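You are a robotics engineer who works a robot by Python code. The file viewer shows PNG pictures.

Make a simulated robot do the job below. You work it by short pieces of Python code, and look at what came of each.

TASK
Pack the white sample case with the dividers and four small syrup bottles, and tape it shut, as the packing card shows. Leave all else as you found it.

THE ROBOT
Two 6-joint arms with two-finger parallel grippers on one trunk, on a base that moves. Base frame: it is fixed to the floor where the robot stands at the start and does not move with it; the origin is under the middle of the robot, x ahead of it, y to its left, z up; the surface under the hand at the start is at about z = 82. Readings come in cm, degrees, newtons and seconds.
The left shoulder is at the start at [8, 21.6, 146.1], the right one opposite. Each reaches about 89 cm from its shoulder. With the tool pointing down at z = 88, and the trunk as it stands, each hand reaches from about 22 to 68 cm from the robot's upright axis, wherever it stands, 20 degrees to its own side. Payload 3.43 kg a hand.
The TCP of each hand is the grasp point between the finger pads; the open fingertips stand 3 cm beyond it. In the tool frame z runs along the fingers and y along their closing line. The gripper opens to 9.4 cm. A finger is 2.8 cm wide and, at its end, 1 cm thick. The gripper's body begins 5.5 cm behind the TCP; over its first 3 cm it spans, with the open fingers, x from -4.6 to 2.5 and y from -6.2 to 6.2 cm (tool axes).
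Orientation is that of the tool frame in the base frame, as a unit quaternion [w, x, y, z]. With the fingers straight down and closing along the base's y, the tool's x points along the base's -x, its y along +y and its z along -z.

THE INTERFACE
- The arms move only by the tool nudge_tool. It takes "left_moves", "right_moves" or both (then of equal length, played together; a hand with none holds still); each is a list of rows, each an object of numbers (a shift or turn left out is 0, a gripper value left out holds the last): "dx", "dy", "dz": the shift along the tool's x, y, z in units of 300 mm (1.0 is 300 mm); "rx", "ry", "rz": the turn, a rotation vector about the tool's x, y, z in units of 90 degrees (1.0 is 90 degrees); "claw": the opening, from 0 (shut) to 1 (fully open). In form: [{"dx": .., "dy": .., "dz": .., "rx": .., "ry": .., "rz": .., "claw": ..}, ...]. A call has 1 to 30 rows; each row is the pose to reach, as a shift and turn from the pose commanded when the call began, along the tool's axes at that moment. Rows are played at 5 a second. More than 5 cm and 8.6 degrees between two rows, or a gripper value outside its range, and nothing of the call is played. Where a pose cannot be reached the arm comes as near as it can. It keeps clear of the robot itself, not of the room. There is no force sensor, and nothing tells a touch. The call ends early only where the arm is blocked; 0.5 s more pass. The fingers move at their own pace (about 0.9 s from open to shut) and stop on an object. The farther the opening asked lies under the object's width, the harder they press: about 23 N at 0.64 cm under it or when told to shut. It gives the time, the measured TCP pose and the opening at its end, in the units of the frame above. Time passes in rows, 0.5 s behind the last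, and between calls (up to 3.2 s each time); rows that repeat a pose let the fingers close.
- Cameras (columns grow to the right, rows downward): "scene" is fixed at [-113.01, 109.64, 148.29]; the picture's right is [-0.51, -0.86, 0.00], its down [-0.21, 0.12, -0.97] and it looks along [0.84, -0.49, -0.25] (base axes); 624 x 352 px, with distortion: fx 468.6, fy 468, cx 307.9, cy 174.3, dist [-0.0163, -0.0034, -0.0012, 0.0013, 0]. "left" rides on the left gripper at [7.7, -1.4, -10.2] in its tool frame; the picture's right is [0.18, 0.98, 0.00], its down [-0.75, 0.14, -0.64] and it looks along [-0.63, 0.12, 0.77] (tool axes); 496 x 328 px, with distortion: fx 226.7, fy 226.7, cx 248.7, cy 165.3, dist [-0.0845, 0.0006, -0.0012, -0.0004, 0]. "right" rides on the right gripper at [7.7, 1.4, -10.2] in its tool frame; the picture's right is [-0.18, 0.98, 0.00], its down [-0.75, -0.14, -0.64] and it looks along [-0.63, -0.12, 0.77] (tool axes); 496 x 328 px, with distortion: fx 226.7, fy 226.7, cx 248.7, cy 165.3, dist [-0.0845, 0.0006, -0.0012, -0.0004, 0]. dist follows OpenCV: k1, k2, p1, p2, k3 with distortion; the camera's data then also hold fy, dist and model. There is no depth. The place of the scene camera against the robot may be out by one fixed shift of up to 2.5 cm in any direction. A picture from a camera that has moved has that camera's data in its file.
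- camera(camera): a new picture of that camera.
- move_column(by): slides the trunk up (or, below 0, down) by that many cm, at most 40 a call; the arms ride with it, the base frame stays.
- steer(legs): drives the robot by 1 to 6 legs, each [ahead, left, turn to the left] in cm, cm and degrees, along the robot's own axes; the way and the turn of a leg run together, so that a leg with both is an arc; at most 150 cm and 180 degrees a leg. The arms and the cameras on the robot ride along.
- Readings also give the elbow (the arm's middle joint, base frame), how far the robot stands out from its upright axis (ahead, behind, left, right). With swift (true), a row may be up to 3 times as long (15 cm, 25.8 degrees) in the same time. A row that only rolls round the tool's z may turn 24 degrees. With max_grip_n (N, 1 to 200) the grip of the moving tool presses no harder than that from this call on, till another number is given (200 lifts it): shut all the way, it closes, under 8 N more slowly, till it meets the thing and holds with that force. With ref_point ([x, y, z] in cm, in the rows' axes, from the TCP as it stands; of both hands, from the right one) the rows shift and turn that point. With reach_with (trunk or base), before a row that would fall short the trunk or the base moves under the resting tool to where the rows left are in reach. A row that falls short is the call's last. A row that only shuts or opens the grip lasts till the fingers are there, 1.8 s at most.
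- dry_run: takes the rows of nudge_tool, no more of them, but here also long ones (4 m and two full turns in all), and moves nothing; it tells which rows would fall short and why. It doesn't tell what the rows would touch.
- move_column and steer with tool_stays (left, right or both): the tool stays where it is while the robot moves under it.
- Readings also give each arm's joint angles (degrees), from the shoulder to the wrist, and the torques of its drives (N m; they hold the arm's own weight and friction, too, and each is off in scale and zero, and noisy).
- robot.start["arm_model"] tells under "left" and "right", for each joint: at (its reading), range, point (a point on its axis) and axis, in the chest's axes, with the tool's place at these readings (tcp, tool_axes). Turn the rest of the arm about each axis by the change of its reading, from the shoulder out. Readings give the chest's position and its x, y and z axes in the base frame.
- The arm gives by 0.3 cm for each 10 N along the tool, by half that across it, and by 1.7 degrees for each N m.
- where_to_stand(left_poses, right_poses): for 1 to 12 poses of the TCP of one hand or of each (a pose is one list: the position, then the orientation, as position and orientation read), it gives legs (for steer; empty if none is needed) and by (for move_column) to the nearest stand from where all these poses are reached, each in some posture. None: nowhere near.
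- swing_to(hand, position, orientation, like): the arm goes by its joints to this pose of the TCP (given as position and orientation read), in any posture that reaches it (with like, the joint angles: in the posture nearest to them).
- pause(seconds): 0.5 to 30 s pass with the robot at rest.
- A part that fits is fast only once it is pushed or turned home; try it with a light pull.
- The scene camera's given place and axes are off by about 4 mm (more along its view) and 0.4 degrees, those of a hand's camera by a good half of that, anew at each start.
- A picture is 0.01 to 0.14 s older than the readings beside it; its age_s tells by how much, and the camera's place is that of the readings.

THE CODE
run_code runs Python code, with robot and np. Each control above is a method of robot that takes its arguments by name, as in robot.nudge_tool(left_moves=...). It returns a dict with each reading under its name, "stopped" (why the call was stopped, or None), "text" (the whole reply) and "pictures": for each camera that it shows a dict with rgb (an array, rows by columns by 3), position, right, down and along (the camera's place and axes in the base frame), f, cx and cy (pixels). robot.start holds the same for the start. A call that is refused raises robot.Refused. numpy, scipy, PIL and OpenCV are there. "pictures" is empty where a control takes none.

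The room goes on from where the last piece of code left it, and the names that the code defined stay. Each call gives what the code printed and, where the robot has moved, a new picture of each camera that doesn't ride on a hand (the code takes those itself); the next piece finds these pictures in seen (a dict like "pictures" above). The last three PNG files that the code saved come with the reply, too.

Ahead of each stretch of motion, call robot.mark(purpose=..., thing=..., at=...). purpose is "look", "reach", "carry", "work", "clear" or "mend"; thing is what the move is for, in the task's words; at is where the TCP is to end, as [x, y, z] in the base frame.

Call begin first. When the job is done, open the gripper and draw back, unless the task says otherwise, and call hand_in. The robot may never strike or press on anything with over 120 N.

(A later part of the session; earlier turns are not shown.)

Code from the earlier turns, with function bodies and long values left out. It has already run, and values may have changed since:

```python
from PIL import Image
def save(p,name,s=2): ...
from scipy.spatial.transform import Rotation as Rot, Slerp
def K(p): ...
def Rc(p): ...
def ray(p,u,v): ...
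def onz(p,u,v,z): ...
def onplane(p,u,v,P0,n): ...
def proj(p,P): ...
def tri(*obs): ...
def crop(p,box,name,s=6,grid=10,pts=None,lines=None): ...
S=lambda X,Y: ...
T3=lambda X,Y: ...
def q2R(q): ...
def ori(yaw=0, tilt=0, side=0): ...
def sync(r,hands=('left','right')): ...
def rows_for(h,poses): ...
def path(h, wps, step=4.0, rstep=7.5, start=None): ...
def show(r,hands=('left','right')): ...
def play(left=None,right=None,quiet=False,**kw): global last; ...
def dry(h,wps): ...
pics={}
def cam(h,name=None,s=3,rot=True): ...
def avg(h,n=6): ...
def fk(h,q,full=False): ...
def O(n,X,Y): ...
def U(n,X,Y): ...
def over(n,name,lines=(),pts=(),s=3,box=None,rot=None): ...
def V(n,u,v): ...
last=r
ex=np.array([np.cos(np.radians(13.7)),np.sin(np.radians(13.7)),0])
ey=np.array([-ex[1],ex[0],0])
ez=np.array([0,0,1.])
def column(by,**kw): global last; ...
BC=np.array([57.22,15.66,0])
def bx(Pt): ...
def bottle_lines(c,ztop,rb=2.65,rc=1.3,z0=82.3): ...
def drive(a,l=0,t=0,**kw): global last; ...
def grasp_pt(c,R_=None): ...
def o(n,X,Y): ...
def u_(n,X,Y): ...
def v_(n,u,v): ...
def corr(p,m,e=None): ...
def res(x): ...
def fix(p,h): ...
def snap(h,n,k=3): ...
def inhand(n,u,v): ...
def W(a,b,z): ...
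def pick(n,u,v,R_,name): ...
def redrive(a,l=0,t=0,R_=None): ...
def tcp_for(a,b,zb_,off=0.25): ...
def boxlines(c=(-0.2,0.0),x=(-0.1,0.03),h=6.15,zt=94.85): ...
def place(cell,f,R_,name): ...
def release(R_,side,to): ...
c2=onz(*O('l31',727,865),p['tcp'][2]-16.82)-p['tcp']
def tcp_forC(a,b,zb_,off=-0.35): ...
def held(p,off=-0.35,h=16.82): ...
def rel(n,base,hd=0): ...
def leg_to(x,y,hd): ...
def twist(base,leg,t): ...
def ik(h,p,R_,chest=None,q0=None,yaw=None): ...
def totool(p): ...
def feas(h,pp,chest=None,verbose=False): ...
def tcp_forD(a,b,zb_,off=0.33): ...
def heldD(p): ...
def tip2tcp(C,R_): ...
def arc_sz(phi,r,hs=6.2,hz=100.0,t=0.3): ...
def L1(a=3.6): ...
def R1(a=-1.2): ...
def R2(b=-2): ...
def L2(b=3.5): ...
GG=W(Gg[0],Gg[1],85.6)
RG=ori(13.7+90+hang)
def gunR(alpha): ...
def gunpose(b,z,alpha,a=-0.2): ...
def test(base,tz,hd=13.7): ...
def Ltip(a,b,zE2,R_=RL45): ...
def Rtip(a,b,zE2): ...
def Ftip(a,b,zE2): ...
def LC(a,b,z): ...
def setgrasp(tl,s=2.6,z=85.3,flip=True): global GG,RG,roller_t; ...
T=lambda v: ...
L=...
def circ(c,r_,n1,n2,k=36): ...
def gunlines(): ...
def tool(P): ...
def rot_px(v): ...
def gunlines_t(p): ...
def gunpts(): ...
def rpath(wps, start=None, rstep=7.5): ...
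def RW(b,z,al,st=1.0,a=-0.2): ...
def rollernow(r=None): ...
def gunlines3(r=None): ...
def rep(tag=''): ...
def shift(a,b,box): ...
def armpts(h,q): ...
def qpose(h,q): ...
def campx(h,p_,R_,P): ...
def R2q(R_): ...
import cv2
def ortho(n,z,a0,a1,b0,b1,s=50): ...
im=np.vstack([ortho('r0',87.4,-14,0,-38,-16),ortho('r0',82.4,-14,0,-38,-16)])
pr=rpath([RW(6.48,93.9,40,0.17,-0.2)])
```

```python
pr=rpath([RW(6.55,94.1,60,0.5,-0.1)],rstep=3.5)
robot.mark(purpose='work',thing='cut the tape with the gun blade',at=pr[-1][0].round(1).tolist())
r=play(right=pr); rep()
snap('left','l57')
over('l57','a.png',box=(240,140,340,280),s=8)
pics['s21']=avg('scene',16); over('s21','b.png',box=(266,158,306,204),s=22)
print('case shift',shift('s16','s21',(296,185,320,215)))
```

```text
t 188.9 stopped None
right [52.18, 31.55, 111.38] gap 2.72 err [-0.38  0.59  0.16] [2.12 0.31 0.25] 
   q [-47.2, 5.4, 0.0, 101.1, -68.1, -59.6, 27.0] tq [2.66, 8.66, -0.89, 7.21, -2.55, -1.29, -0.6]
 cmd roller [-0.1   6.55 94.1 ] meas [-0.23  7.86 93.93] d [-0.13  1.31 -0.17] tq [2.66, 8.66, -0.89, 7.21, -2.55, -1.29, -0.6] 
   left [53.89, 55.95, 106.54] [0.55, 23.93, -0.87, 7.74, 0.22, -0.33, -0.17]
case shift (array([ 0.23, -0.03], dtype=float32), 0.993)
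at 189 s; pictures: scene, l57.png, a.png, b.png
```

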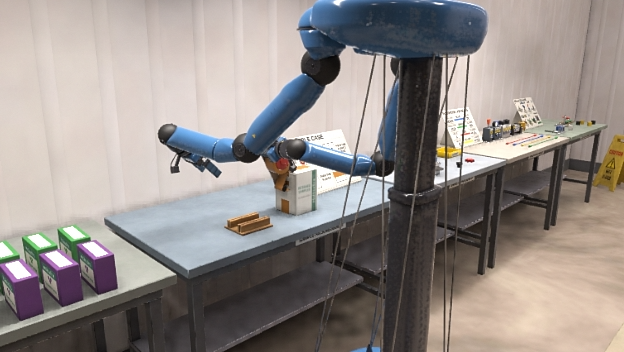

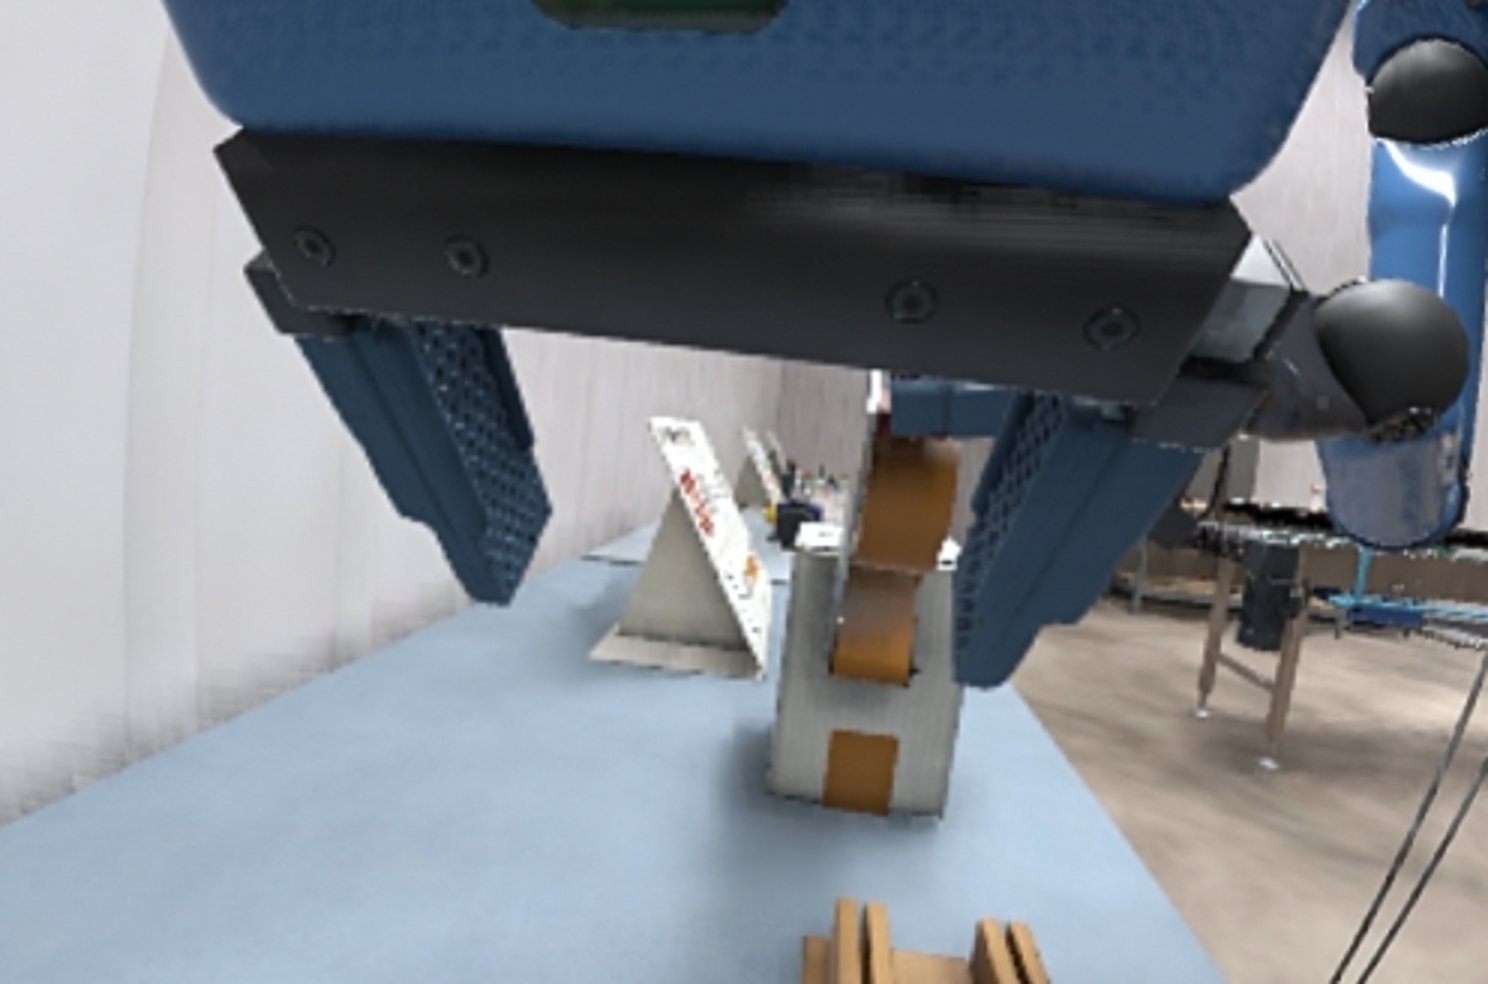

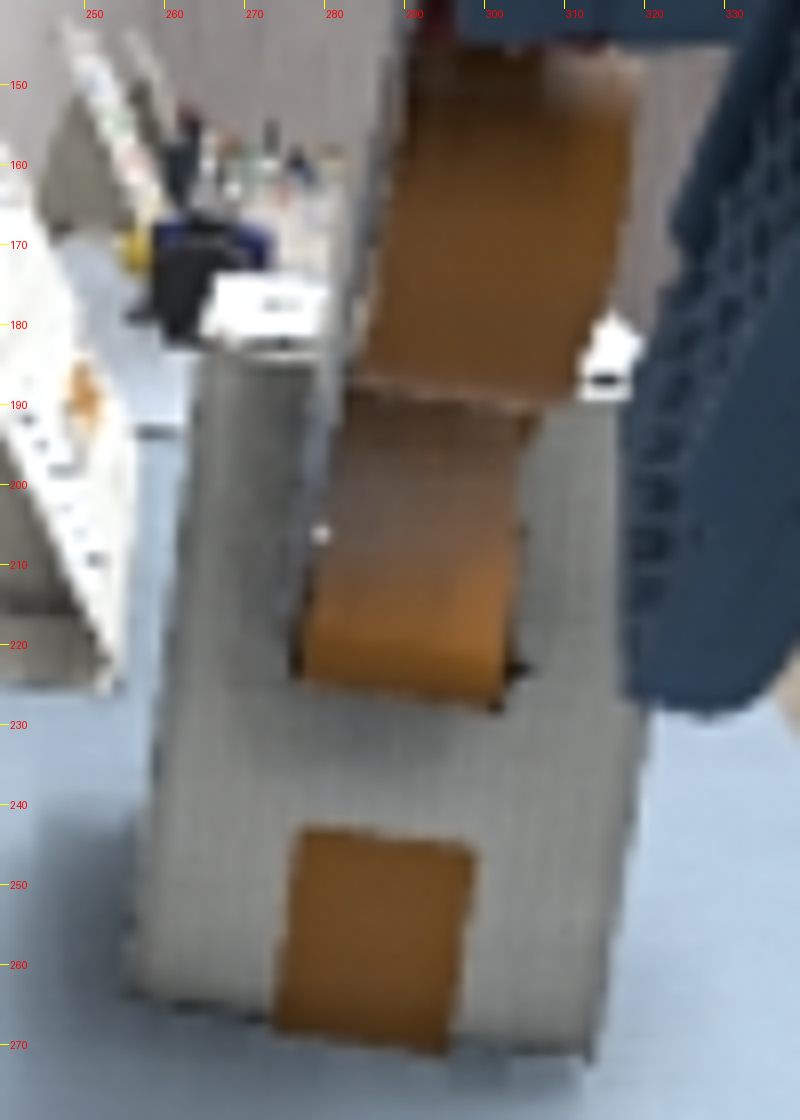

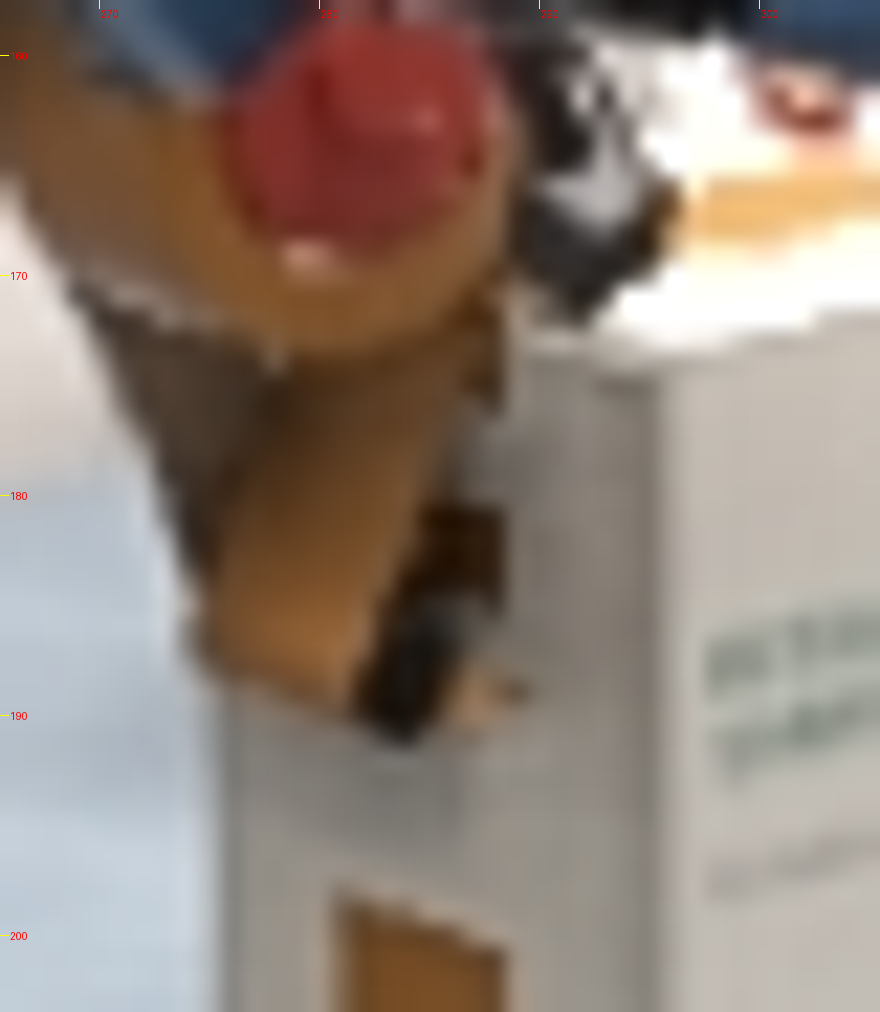

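```python
snap('right','r33'); print('roll in hand',shift('r26','r33',(270,245,440,327)))
print('left cam: bottom tape',shift('l56','l57',(268,236,306,276)),'card',shift('l56','l57',(195,150,252,228)),'top corner',shift('l56','l57',(262,170,278,190)))
print('scene top right',shift('s16','s21',(303,166,320,182)),'bottom',shift('s16','s21',(272,196,320,218)),'card',shift('s16','s21',(330,165,360,190)))
def gunprofile(dal=0.0,r=None,z=87.4):
    r=r or last
    tp=np.array(r['right_position']); Rt=q2R(r['right_orientation'])
    Rt=Rot.from_rotvec(ex*np.radians(dal))*Rt
    F=lambda a,b: tp+Rt.apply(RG.inv().apply(W(-3.58+b,-19.66-a,z)-GG))
    L=[]
    for (ca,cb,rr) in ((0,0,1.2),(11.19,-4.53,5.4),(11.19,-4.53,3.8)):
        P=[F(ca+rr*np.cos(t),cb+rr*np.sin(t)) for t in np.linspace(0,2*np.pi,25)]; L+=[(P[i],P[i+1]) for i in range(24)]
    L+=[(F(1.54,-2.24),F(2.1,-1.4),(255,0,0)),(F(0.98,0.69),F(6.8,-7.65),(0,255,255))]
    return L,bx(F(0,0)),bx(F(1.54,-2.24)),bx(F(11.19,-4.53))
L,c1,c2,c3=gunprofile(1.0); print(c1,c2,c3)
wall=[(W(-2.6,6.05,100.4),W(-2.6,6.05,82.2),(255,0,255)),(W(-2.6,6.05,100.6),W(-2.6,-6.6,100.6),(255,0,255)),(W(-6.55,6.05,100.4),W(-6.55,6.05,82.2),(255,0,255)),(W(-6.55,6.05,82.2),W(6.15,6.05,82.2),(255,0,255))]
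# shift of the scene camera, from the case's own corner
sp=dict(pics['s21']); u0=proj(sp,W(-6.55,6.05,82.2))[0]; print(u0)
sp['cx']=sp['cx']+(295.0-u0[0]); sp['cy']=sp['cy']+(215.0-u0[1])
over(sp,'a.png',lines=L+wall,box=(262,148,310,220),s=16)
```

```text
roll in hand (array([-4.19,  4.1 ], dtype=float32), 0.947)
left cam: bottom tape (array([ 0.85, -0.21], dtype=float32), 0.95) card (array([-0.05,  0.08], dtype=float32), 0.996) top corner (array([-0.  , -0.14], dtype=float32), 0.975)
Traceback (most recent call last):
  File "code103", line 3, in <module>
    print('scene top right',shift('s16','s21',(303,166,320,182)),'bottom',shift('s16','s21',(272,196,320,218)),'card',shift('s16','s21',(330,165,360,190)))
                                                                                                                      ~~~~~^^^^^^^^^^^^^^^^^^^^^^^^^^^^^^^
  File "code84", line 9, in shift
    cc,M=cv2.findTransformECC(A[0],A[1],M,cv2.MOTION_TRANSLATION,(3,200,1e-6),None,3)
         ~~~~~~~~~~~~~~~~~~~~^^^^^^^^^^^^^^^^^^^^^^^^^^^^^^^^^^^^^^^^^^^^^^^^^^^^^^^^
cv2.error: OpenCV(4.12.0) /io/opencv/modules/video/src/ecc.cpp:589: error: (-7:Iterations do not converge) The algorithm stopped before its convergence. The correlation is going to be minimized. Images may be uncorrelated or non-overlapped in function 'findTransformECC'
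at 189 s; pictures: r33.png
```

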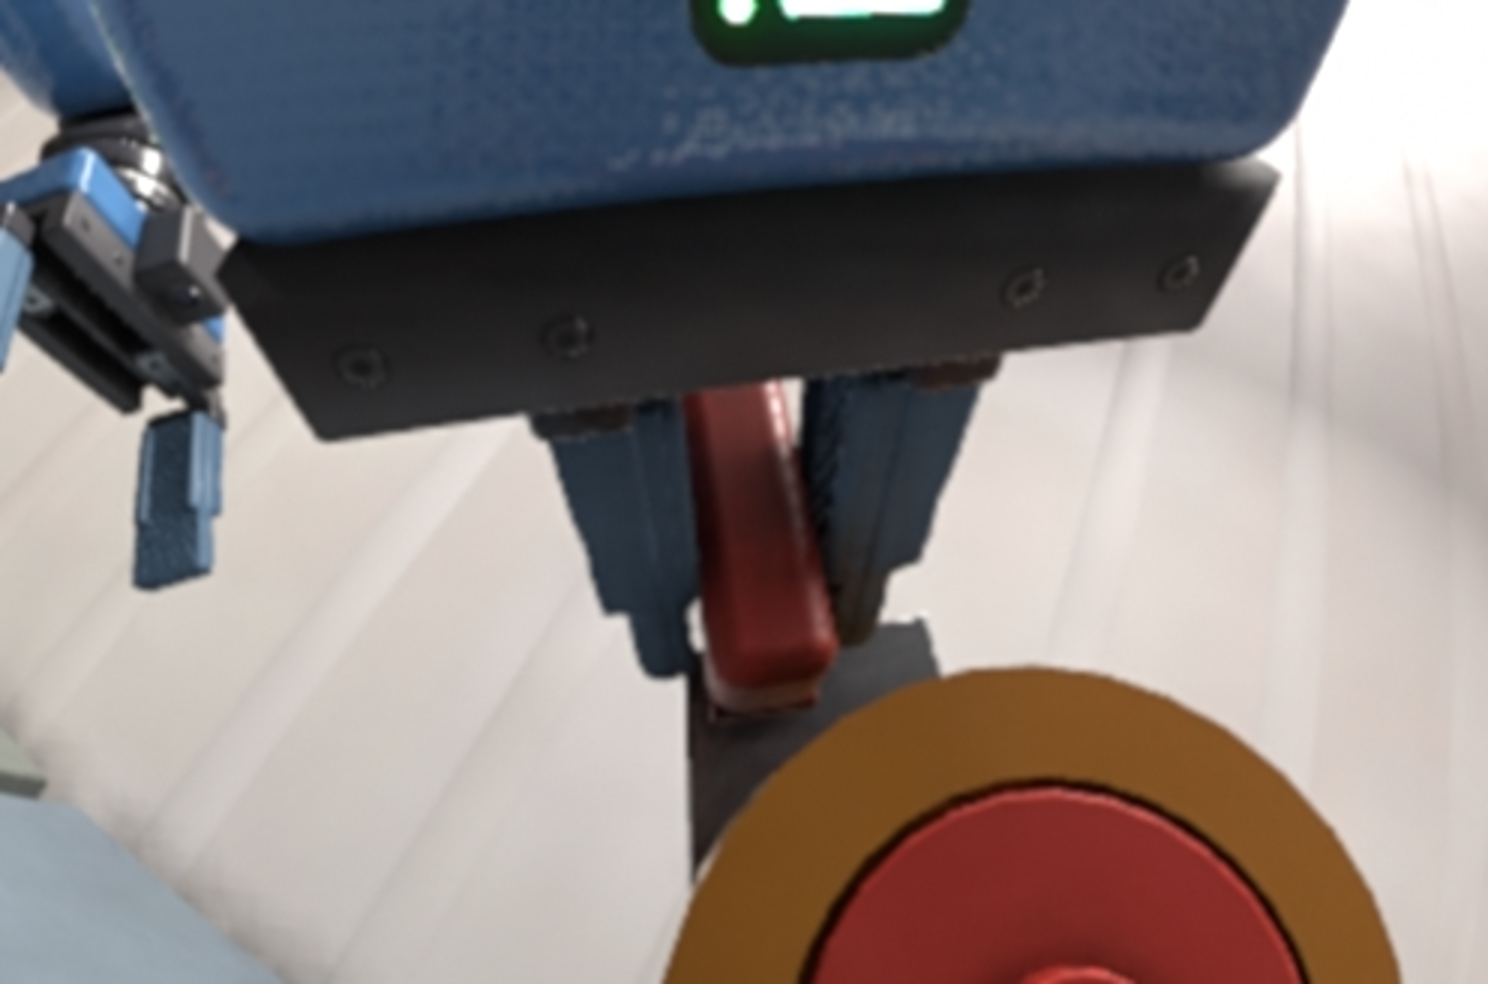

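```python
def gunprofile(dal=0.0,r=None,z=87.4):
    r=r or last
    tp=np.array(r['right_position']); Rt=q2R(r['right_orientation'])
    Rt=Rot.from_rotvec(ex*np.radians(dal))*Rt
    F=lambda a,b: tp+Rt.apply(RG.inv().apply(W(-3.58+b,-19.66-a,z)-GG))
    L=[]
    for (ca,cb,rr) in ((0,0,1.2),(11.19,-4.53,5.4),(11.19,-4.53,3.8)):
        P=[F(ca+rr*np.cos(t),cb+rr*np.sin(t)) for t in np.linspace(0,2*np.pi,25)]; L+=[(P[i],P[i+1]) for i in range(24)]
    L+=[(F(1.54,-2.24),F(2.1,-1.4),(255,0,0)),(F(0.98,0.69),F(6.8,-7.65),(0,255,255))]
    return L,bx(F(0,0)),bx(F(1.54,-2.24)),bx(F(11.19,-4.53))
L,c1,c2,c3=gunprofile(1.8); print(c1,c2,c3)
wall=[(W(-2.6,6.05,100.4),W(-2.6,6.05,82.2),(255,0,255)),(W(-2.6,6.05,100.6),W(-2.6,-6.6,100.6),(255,0,255)),(W(-6.55,6.05,100.4),W(-6.55,6.05,82.2),(255,0,255)),(W(-6.55,6.05,82.2),W(6.15,6.05,82.2),(255,0,255))]
sp=dict(pics['s21']); u0=proj(sp,W(-6.55,6.05,82.2))[0]; print(u0)
sp['cx']=sp['cx']+(295.0-u0[0]); sp['cy']=sp['cy']+(215.0-u0[1])
over(sp,'a.png',lines=L+wall,box=(262,148,310,220),s=16)
over(sp,'b.png',box=(262,148,310,220),s=16)
print(shift('s16','s21',(303,166,320,182)),shift('s16','s21',(272,196,320,218)))
```

```text
[-2.63  8.4  93.65] [-2.64  7.07 96.02] [ -2.68   9.25 105.69]
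[296.04 218.51]
(array([0.13, 0.02], dtype=float32), 0.998) (array([ 0.15, -0.28], dtype=float32), 0.954)
at 189 s; pictures: a.png, b.png
```

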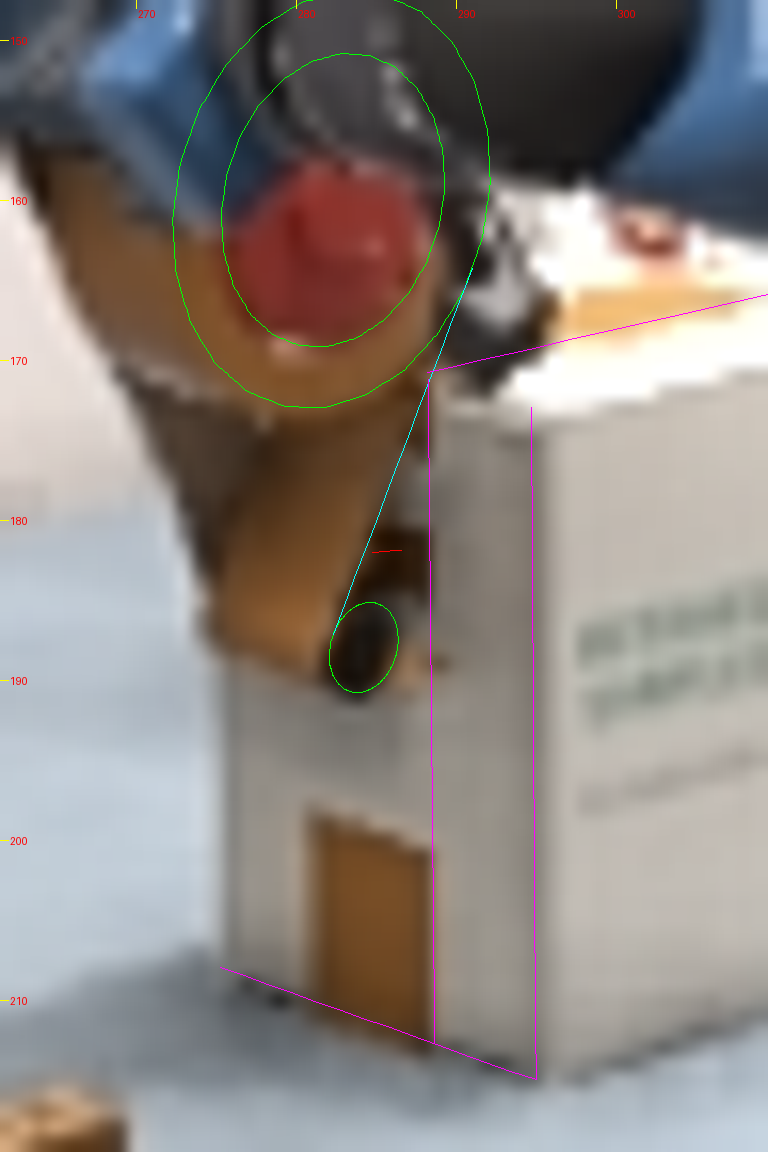

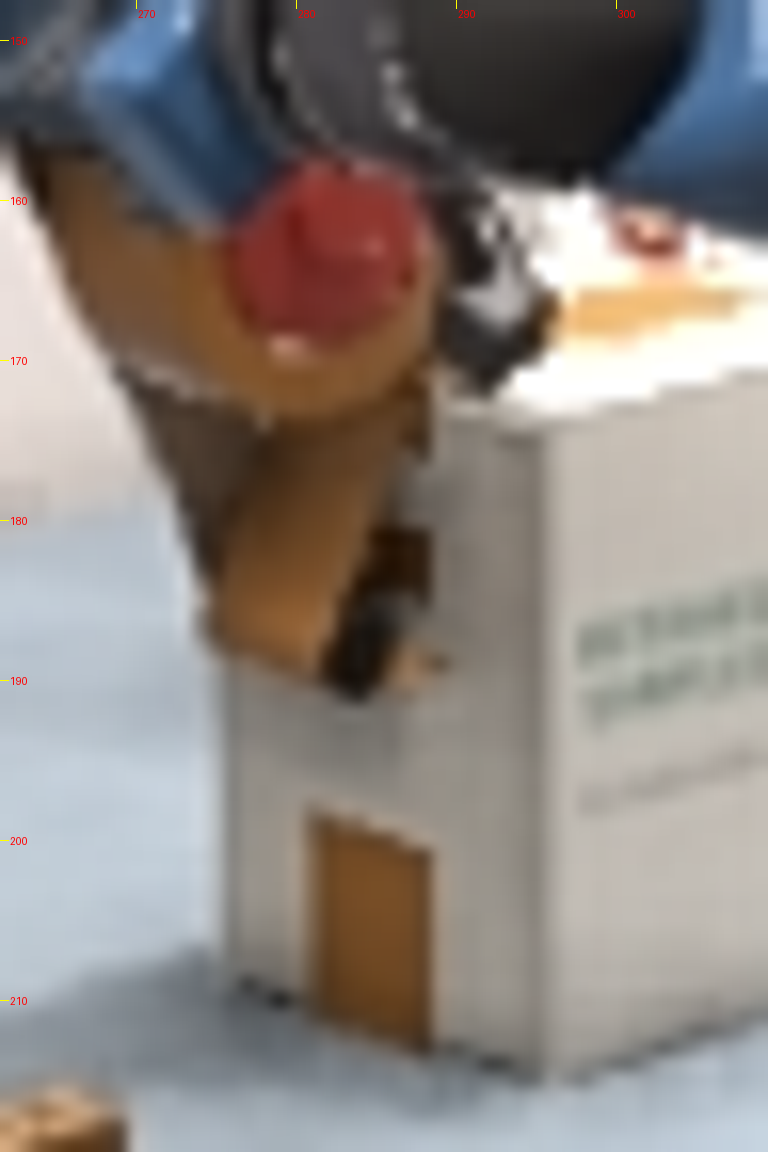

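```python
pr=rpath([RW(6.55,95.2,61,0.55,-0.1),RW(6.45,96.0,62,0.45,-0.1)],rstep=3.5)
robot.mark(purpose='work',thing='cut the tape with the gun blade',at=pr[-1][0].round(1).tolist())
r=play(right=pr); rep()
def sview(n,out,box=(266,158,306,204),s=22,dal=None):
    sp=dict(pics[n]); sp['cx']=sp['cx']-1.04; sp['cy']=sp['cy']-3.2
    over(sp,out,lines=(gunprofile(dal)[0] if dal is not None else ()),box=box,s=s)
snap('right','r34'); sh=shift('r26','r34',(270,245,440,327)); dal=-sh[0][0]*0.43; print('roll in hand',sh,dal)
print(gunprofile(dal)[1:])
snap('left','l58')
over('l58','a.png',box=(240,140,340,280),s=8)
pics['s22']=avg('scene',16); sview('s22','b.png'); sview('s22','c.png',dal=dal)
print('case shift',shift('s16','s22',(296,185,320,215)))
```

```text
t 190.4 stopped None
right [52.45, 30.54, 113.29] gap 2.72 err [-0.28  0.26 -0.15] [ 1.29  0.51 -0.06] 
   q [-46.1, 5.1, 0.0, 105.6, -64.8, -60.5, 23.1] tq [0.08, 12.78, -0.76, 9.91, -2.64, 0.98, -0.41]
 cmd roller [-0.1   6.45 96.  ] meas [-0.38  7.19 95.64] d [-0.28  0.74 -0.36] tq [0.08, 12.78, -0.76, 9.91, -2.64, 0.98, -0.41] 
   left [53.96, 55.75, 106.55] [0.65, 24.24, -0.88, 7.44, 0.26, -0.32, -0.19]
roll in hand (array([-6.92,  6.21], dtype=float32), 0.94) 2.9756
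(array([-2.78,  8.12, 95.24]), array([-2.77,  6.69, 97.55]), array([ -2.74,   8.46, 107.31]))
case shift (array([ 0.23, -0.09], dtype=float32), 0.992)
at 190 s; pictures: scene, a.png, b.png, c.png
```

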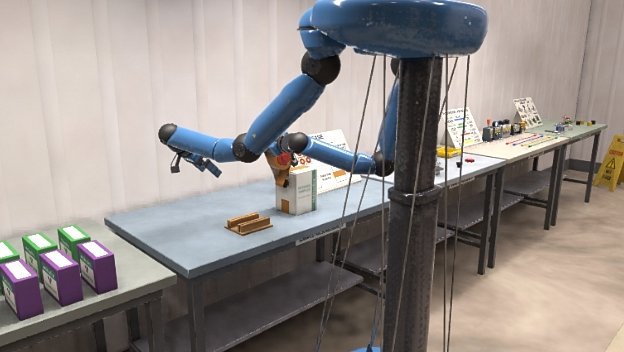

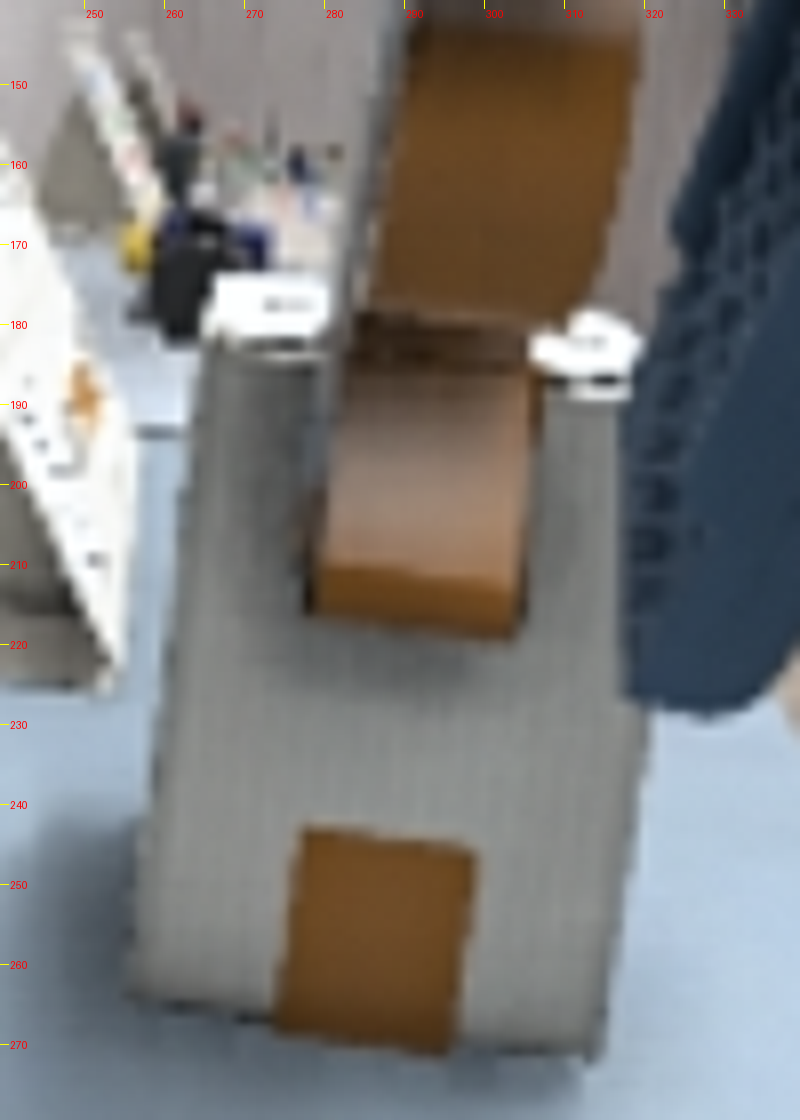

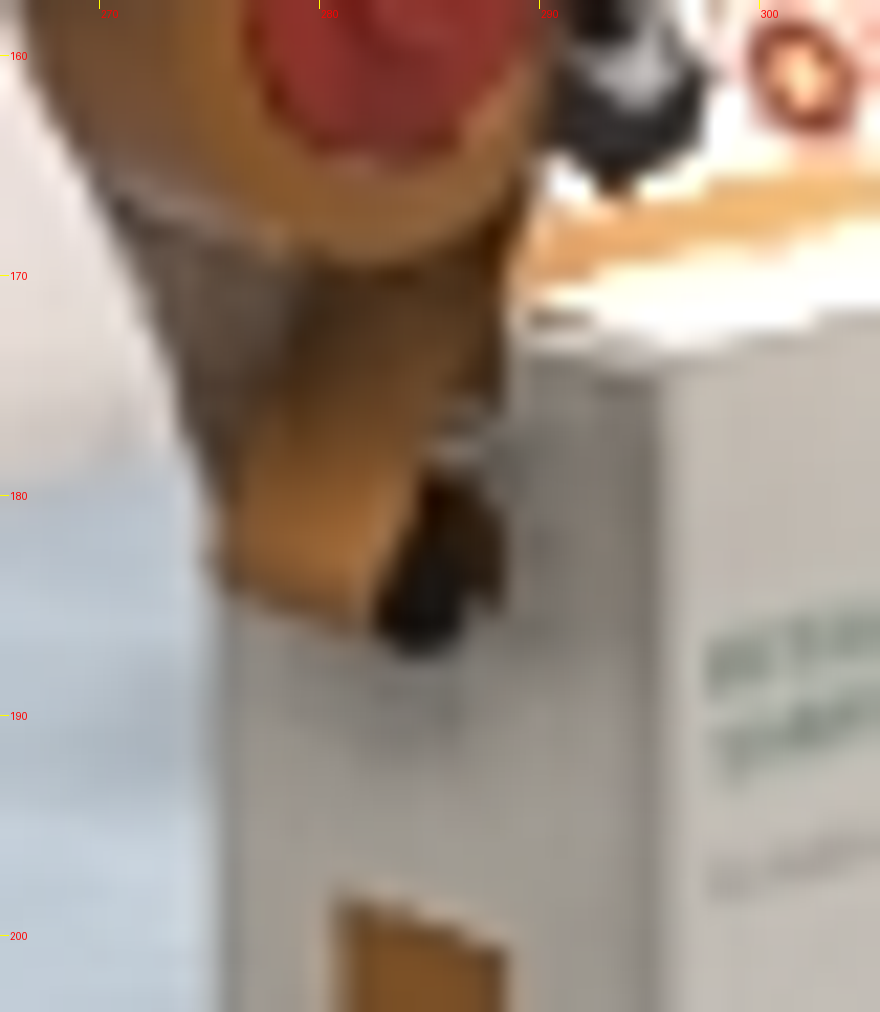

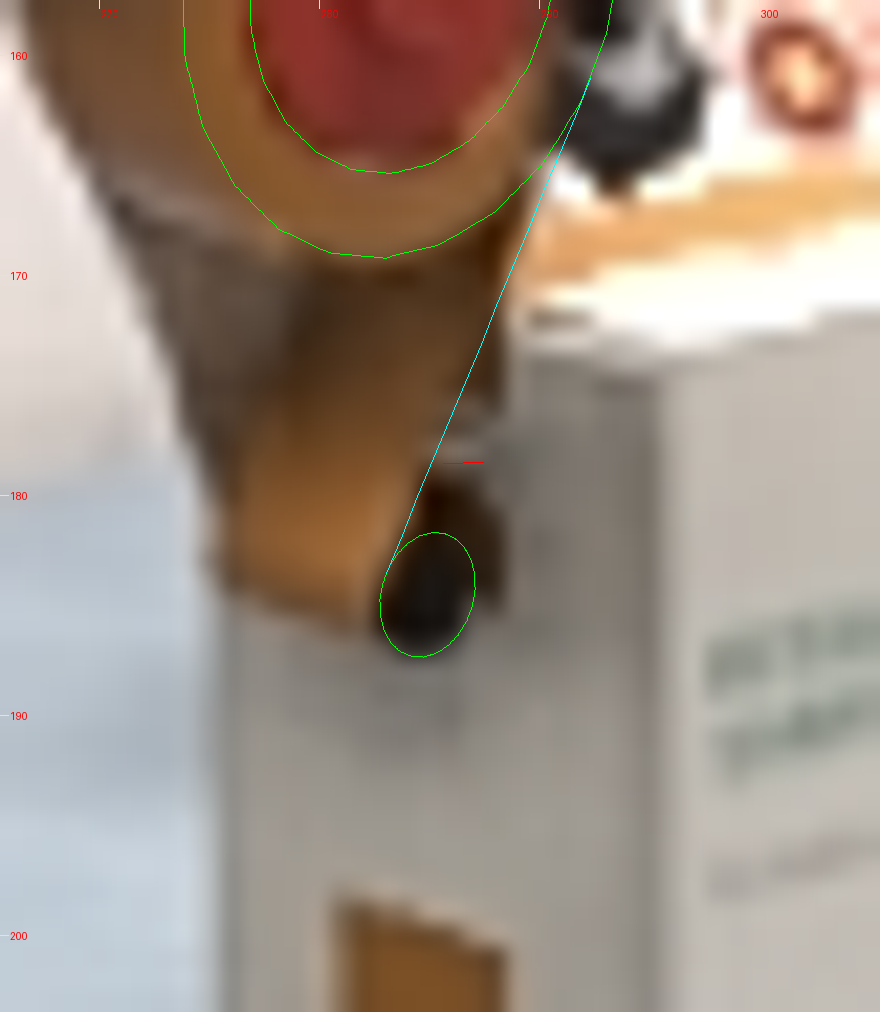

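```python
pr=rpath([RW(8.6,96.4,58,0.75,-0.1)],rstep=3.5)
robot.mark(purpose='clear',thing='tape gun off the case',at=pr[-1][0].round(1).tolist())
r=play(right=pr); rep()
snap('right','r35'); sh=shift('r26','r35',(270,245,440,327)); dal=-sh[0][0]*0.43; print('roll in hand',sh,dal)
print(gunprofile(dal)[1:])
snap('left','l59')
over('l59','a.png',box=(240,140,340,280),s=8)
pics['s23']=avg('scene',16); sview('s23','b.png')
print('case shift',shift('s16','s23',(296,185,320,215)))
```

```text
t 191.4 stopped None
right [51.85, 33.82, 113.04] gap 2.67 err [-0.09  0.29 -0.14] [ 0.35  0.05 -0.2 ] 
   q [-49.7, 9.2, 0.0, 99.1, -69.3, -63.3, 22.9] tq [-0.7, 14.74, -0.76, 9.9, -2.23, 0.94, -0.14]
 cmd roller [-0.1  8.6 96.4] meas [-0.14  9.01 96.2 ] d [-0.04  0.41 -0.2 ] tq [-0.7, 14.74, -0.76, 9.9, -2.23, 0.94, -0.14] 
   left [53.96, 55.74, 106.55] [0.92, 24.47, -0.81, 7.43, 0.26, -0.33, -0.2]
roll in hand (array([-0.02,  3.39], dtype=float32), 0.958) 0.0086
(array([-2.54,  9.02, 96.2 ]), array([-2.55,  7.92, 98.68]), array([ -2.54,  11.03, 108.1 ]))
case shift (array([ 0.22, -0.07], dtype=float32), 0.992)
at 191 s; pictures: scene, l59.png, a.png, b.png
```

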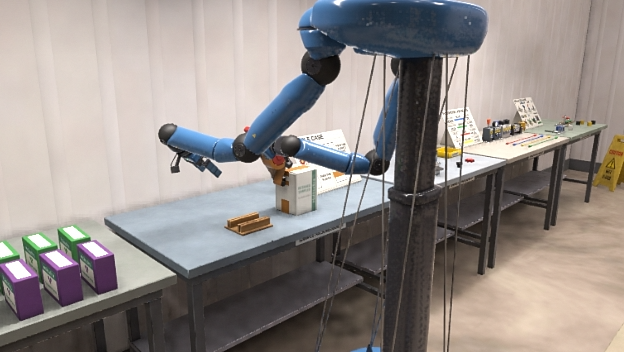

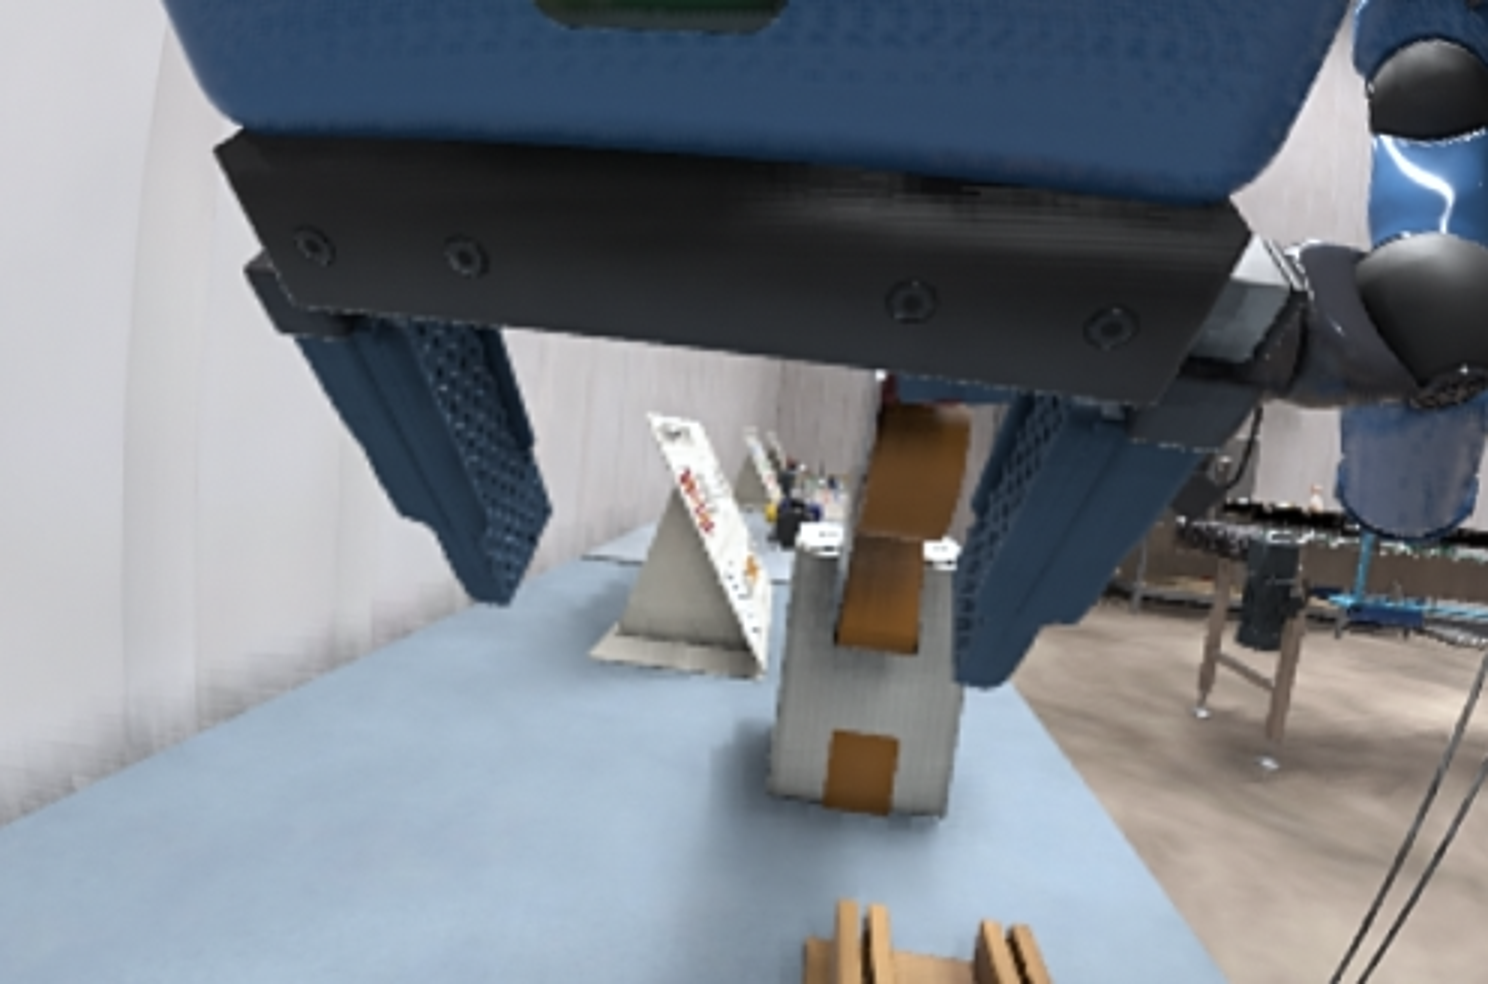

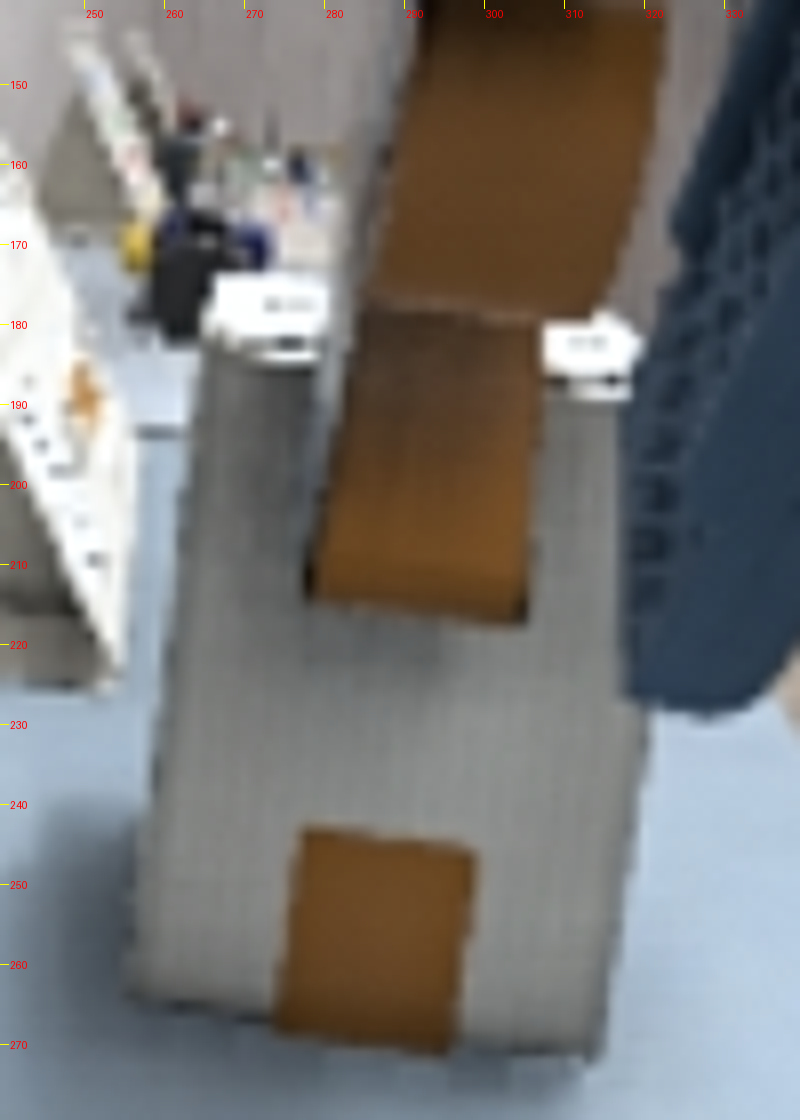

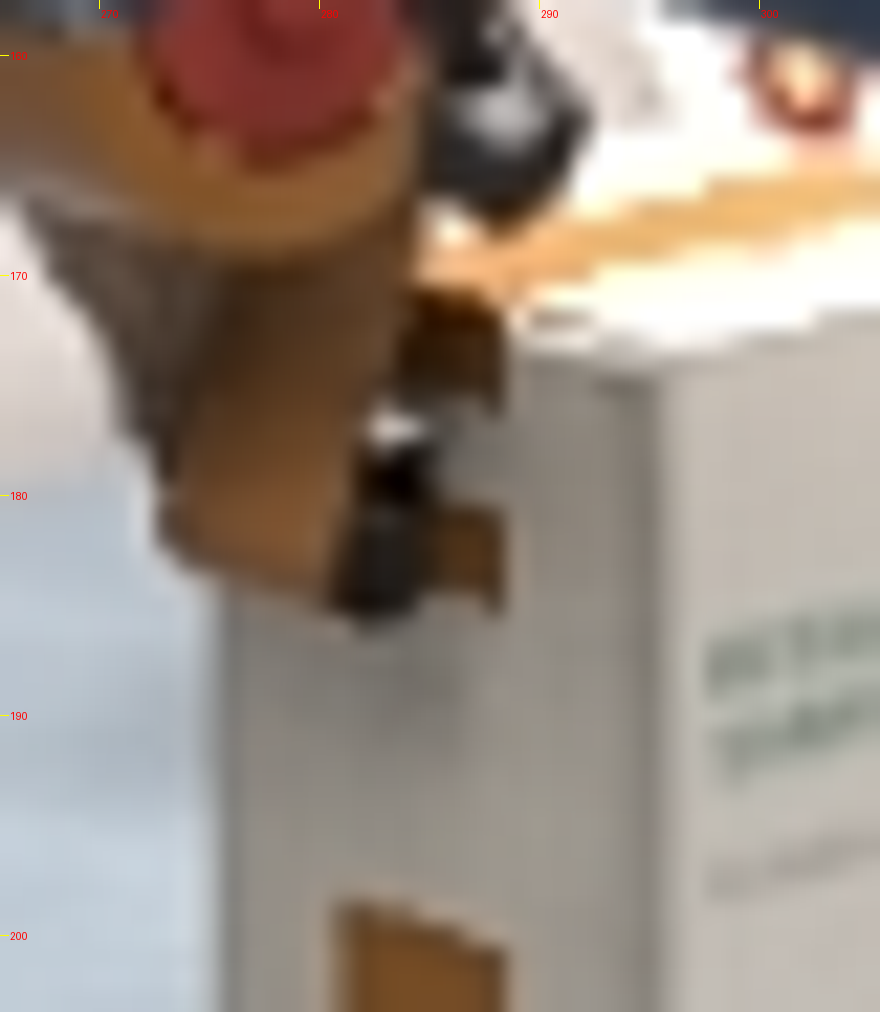

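```python
pr=rpath([RW(10,101,64,2.0,-0.1),RW(8,107,75,2.5,-0.1)])
robot.mark(purpose='clear',thing='tape gun off the case',at=pr[-1][0].round(1).tolist())
r=play(right=pr); rep()
snap('left','l60',k=8)
over('l60','a.png',box=(245,150,335,280),s=9)
pics['s24']=avg('scene',16); sview('s24','b.png',box=(266,148,326,220),s=15)
```

```text
t 193.2 stopped None
right [53.2, 27.95, 125.72] gap 2.67 err [-0.15  0.2  -0.25] [-0.48  0.06  0.05] 
   q [-42.2, 10.7, 0.0, 124.1, -49.8, -70.2, 8.8] tq [-1.72, 13.67, -0.75, 8.26, -1.67, 1.83, -0.02]
 cmd roller [ -0.1   8.  107. ] meas [ -0.25   8.08 106.78] d [-0.15  0.08 -0.22] tq [-1.72, 13.67, -0.75, 8.26, -1.67, 1.83, -0.02] 
   left [53.97, 55.73, 106.55] [0.71, 24.12, -0.9, 7.75, 0.23, -0.31, -0.17]
at 193 s; pictures: scene, l60.png, a.png, b.png
```

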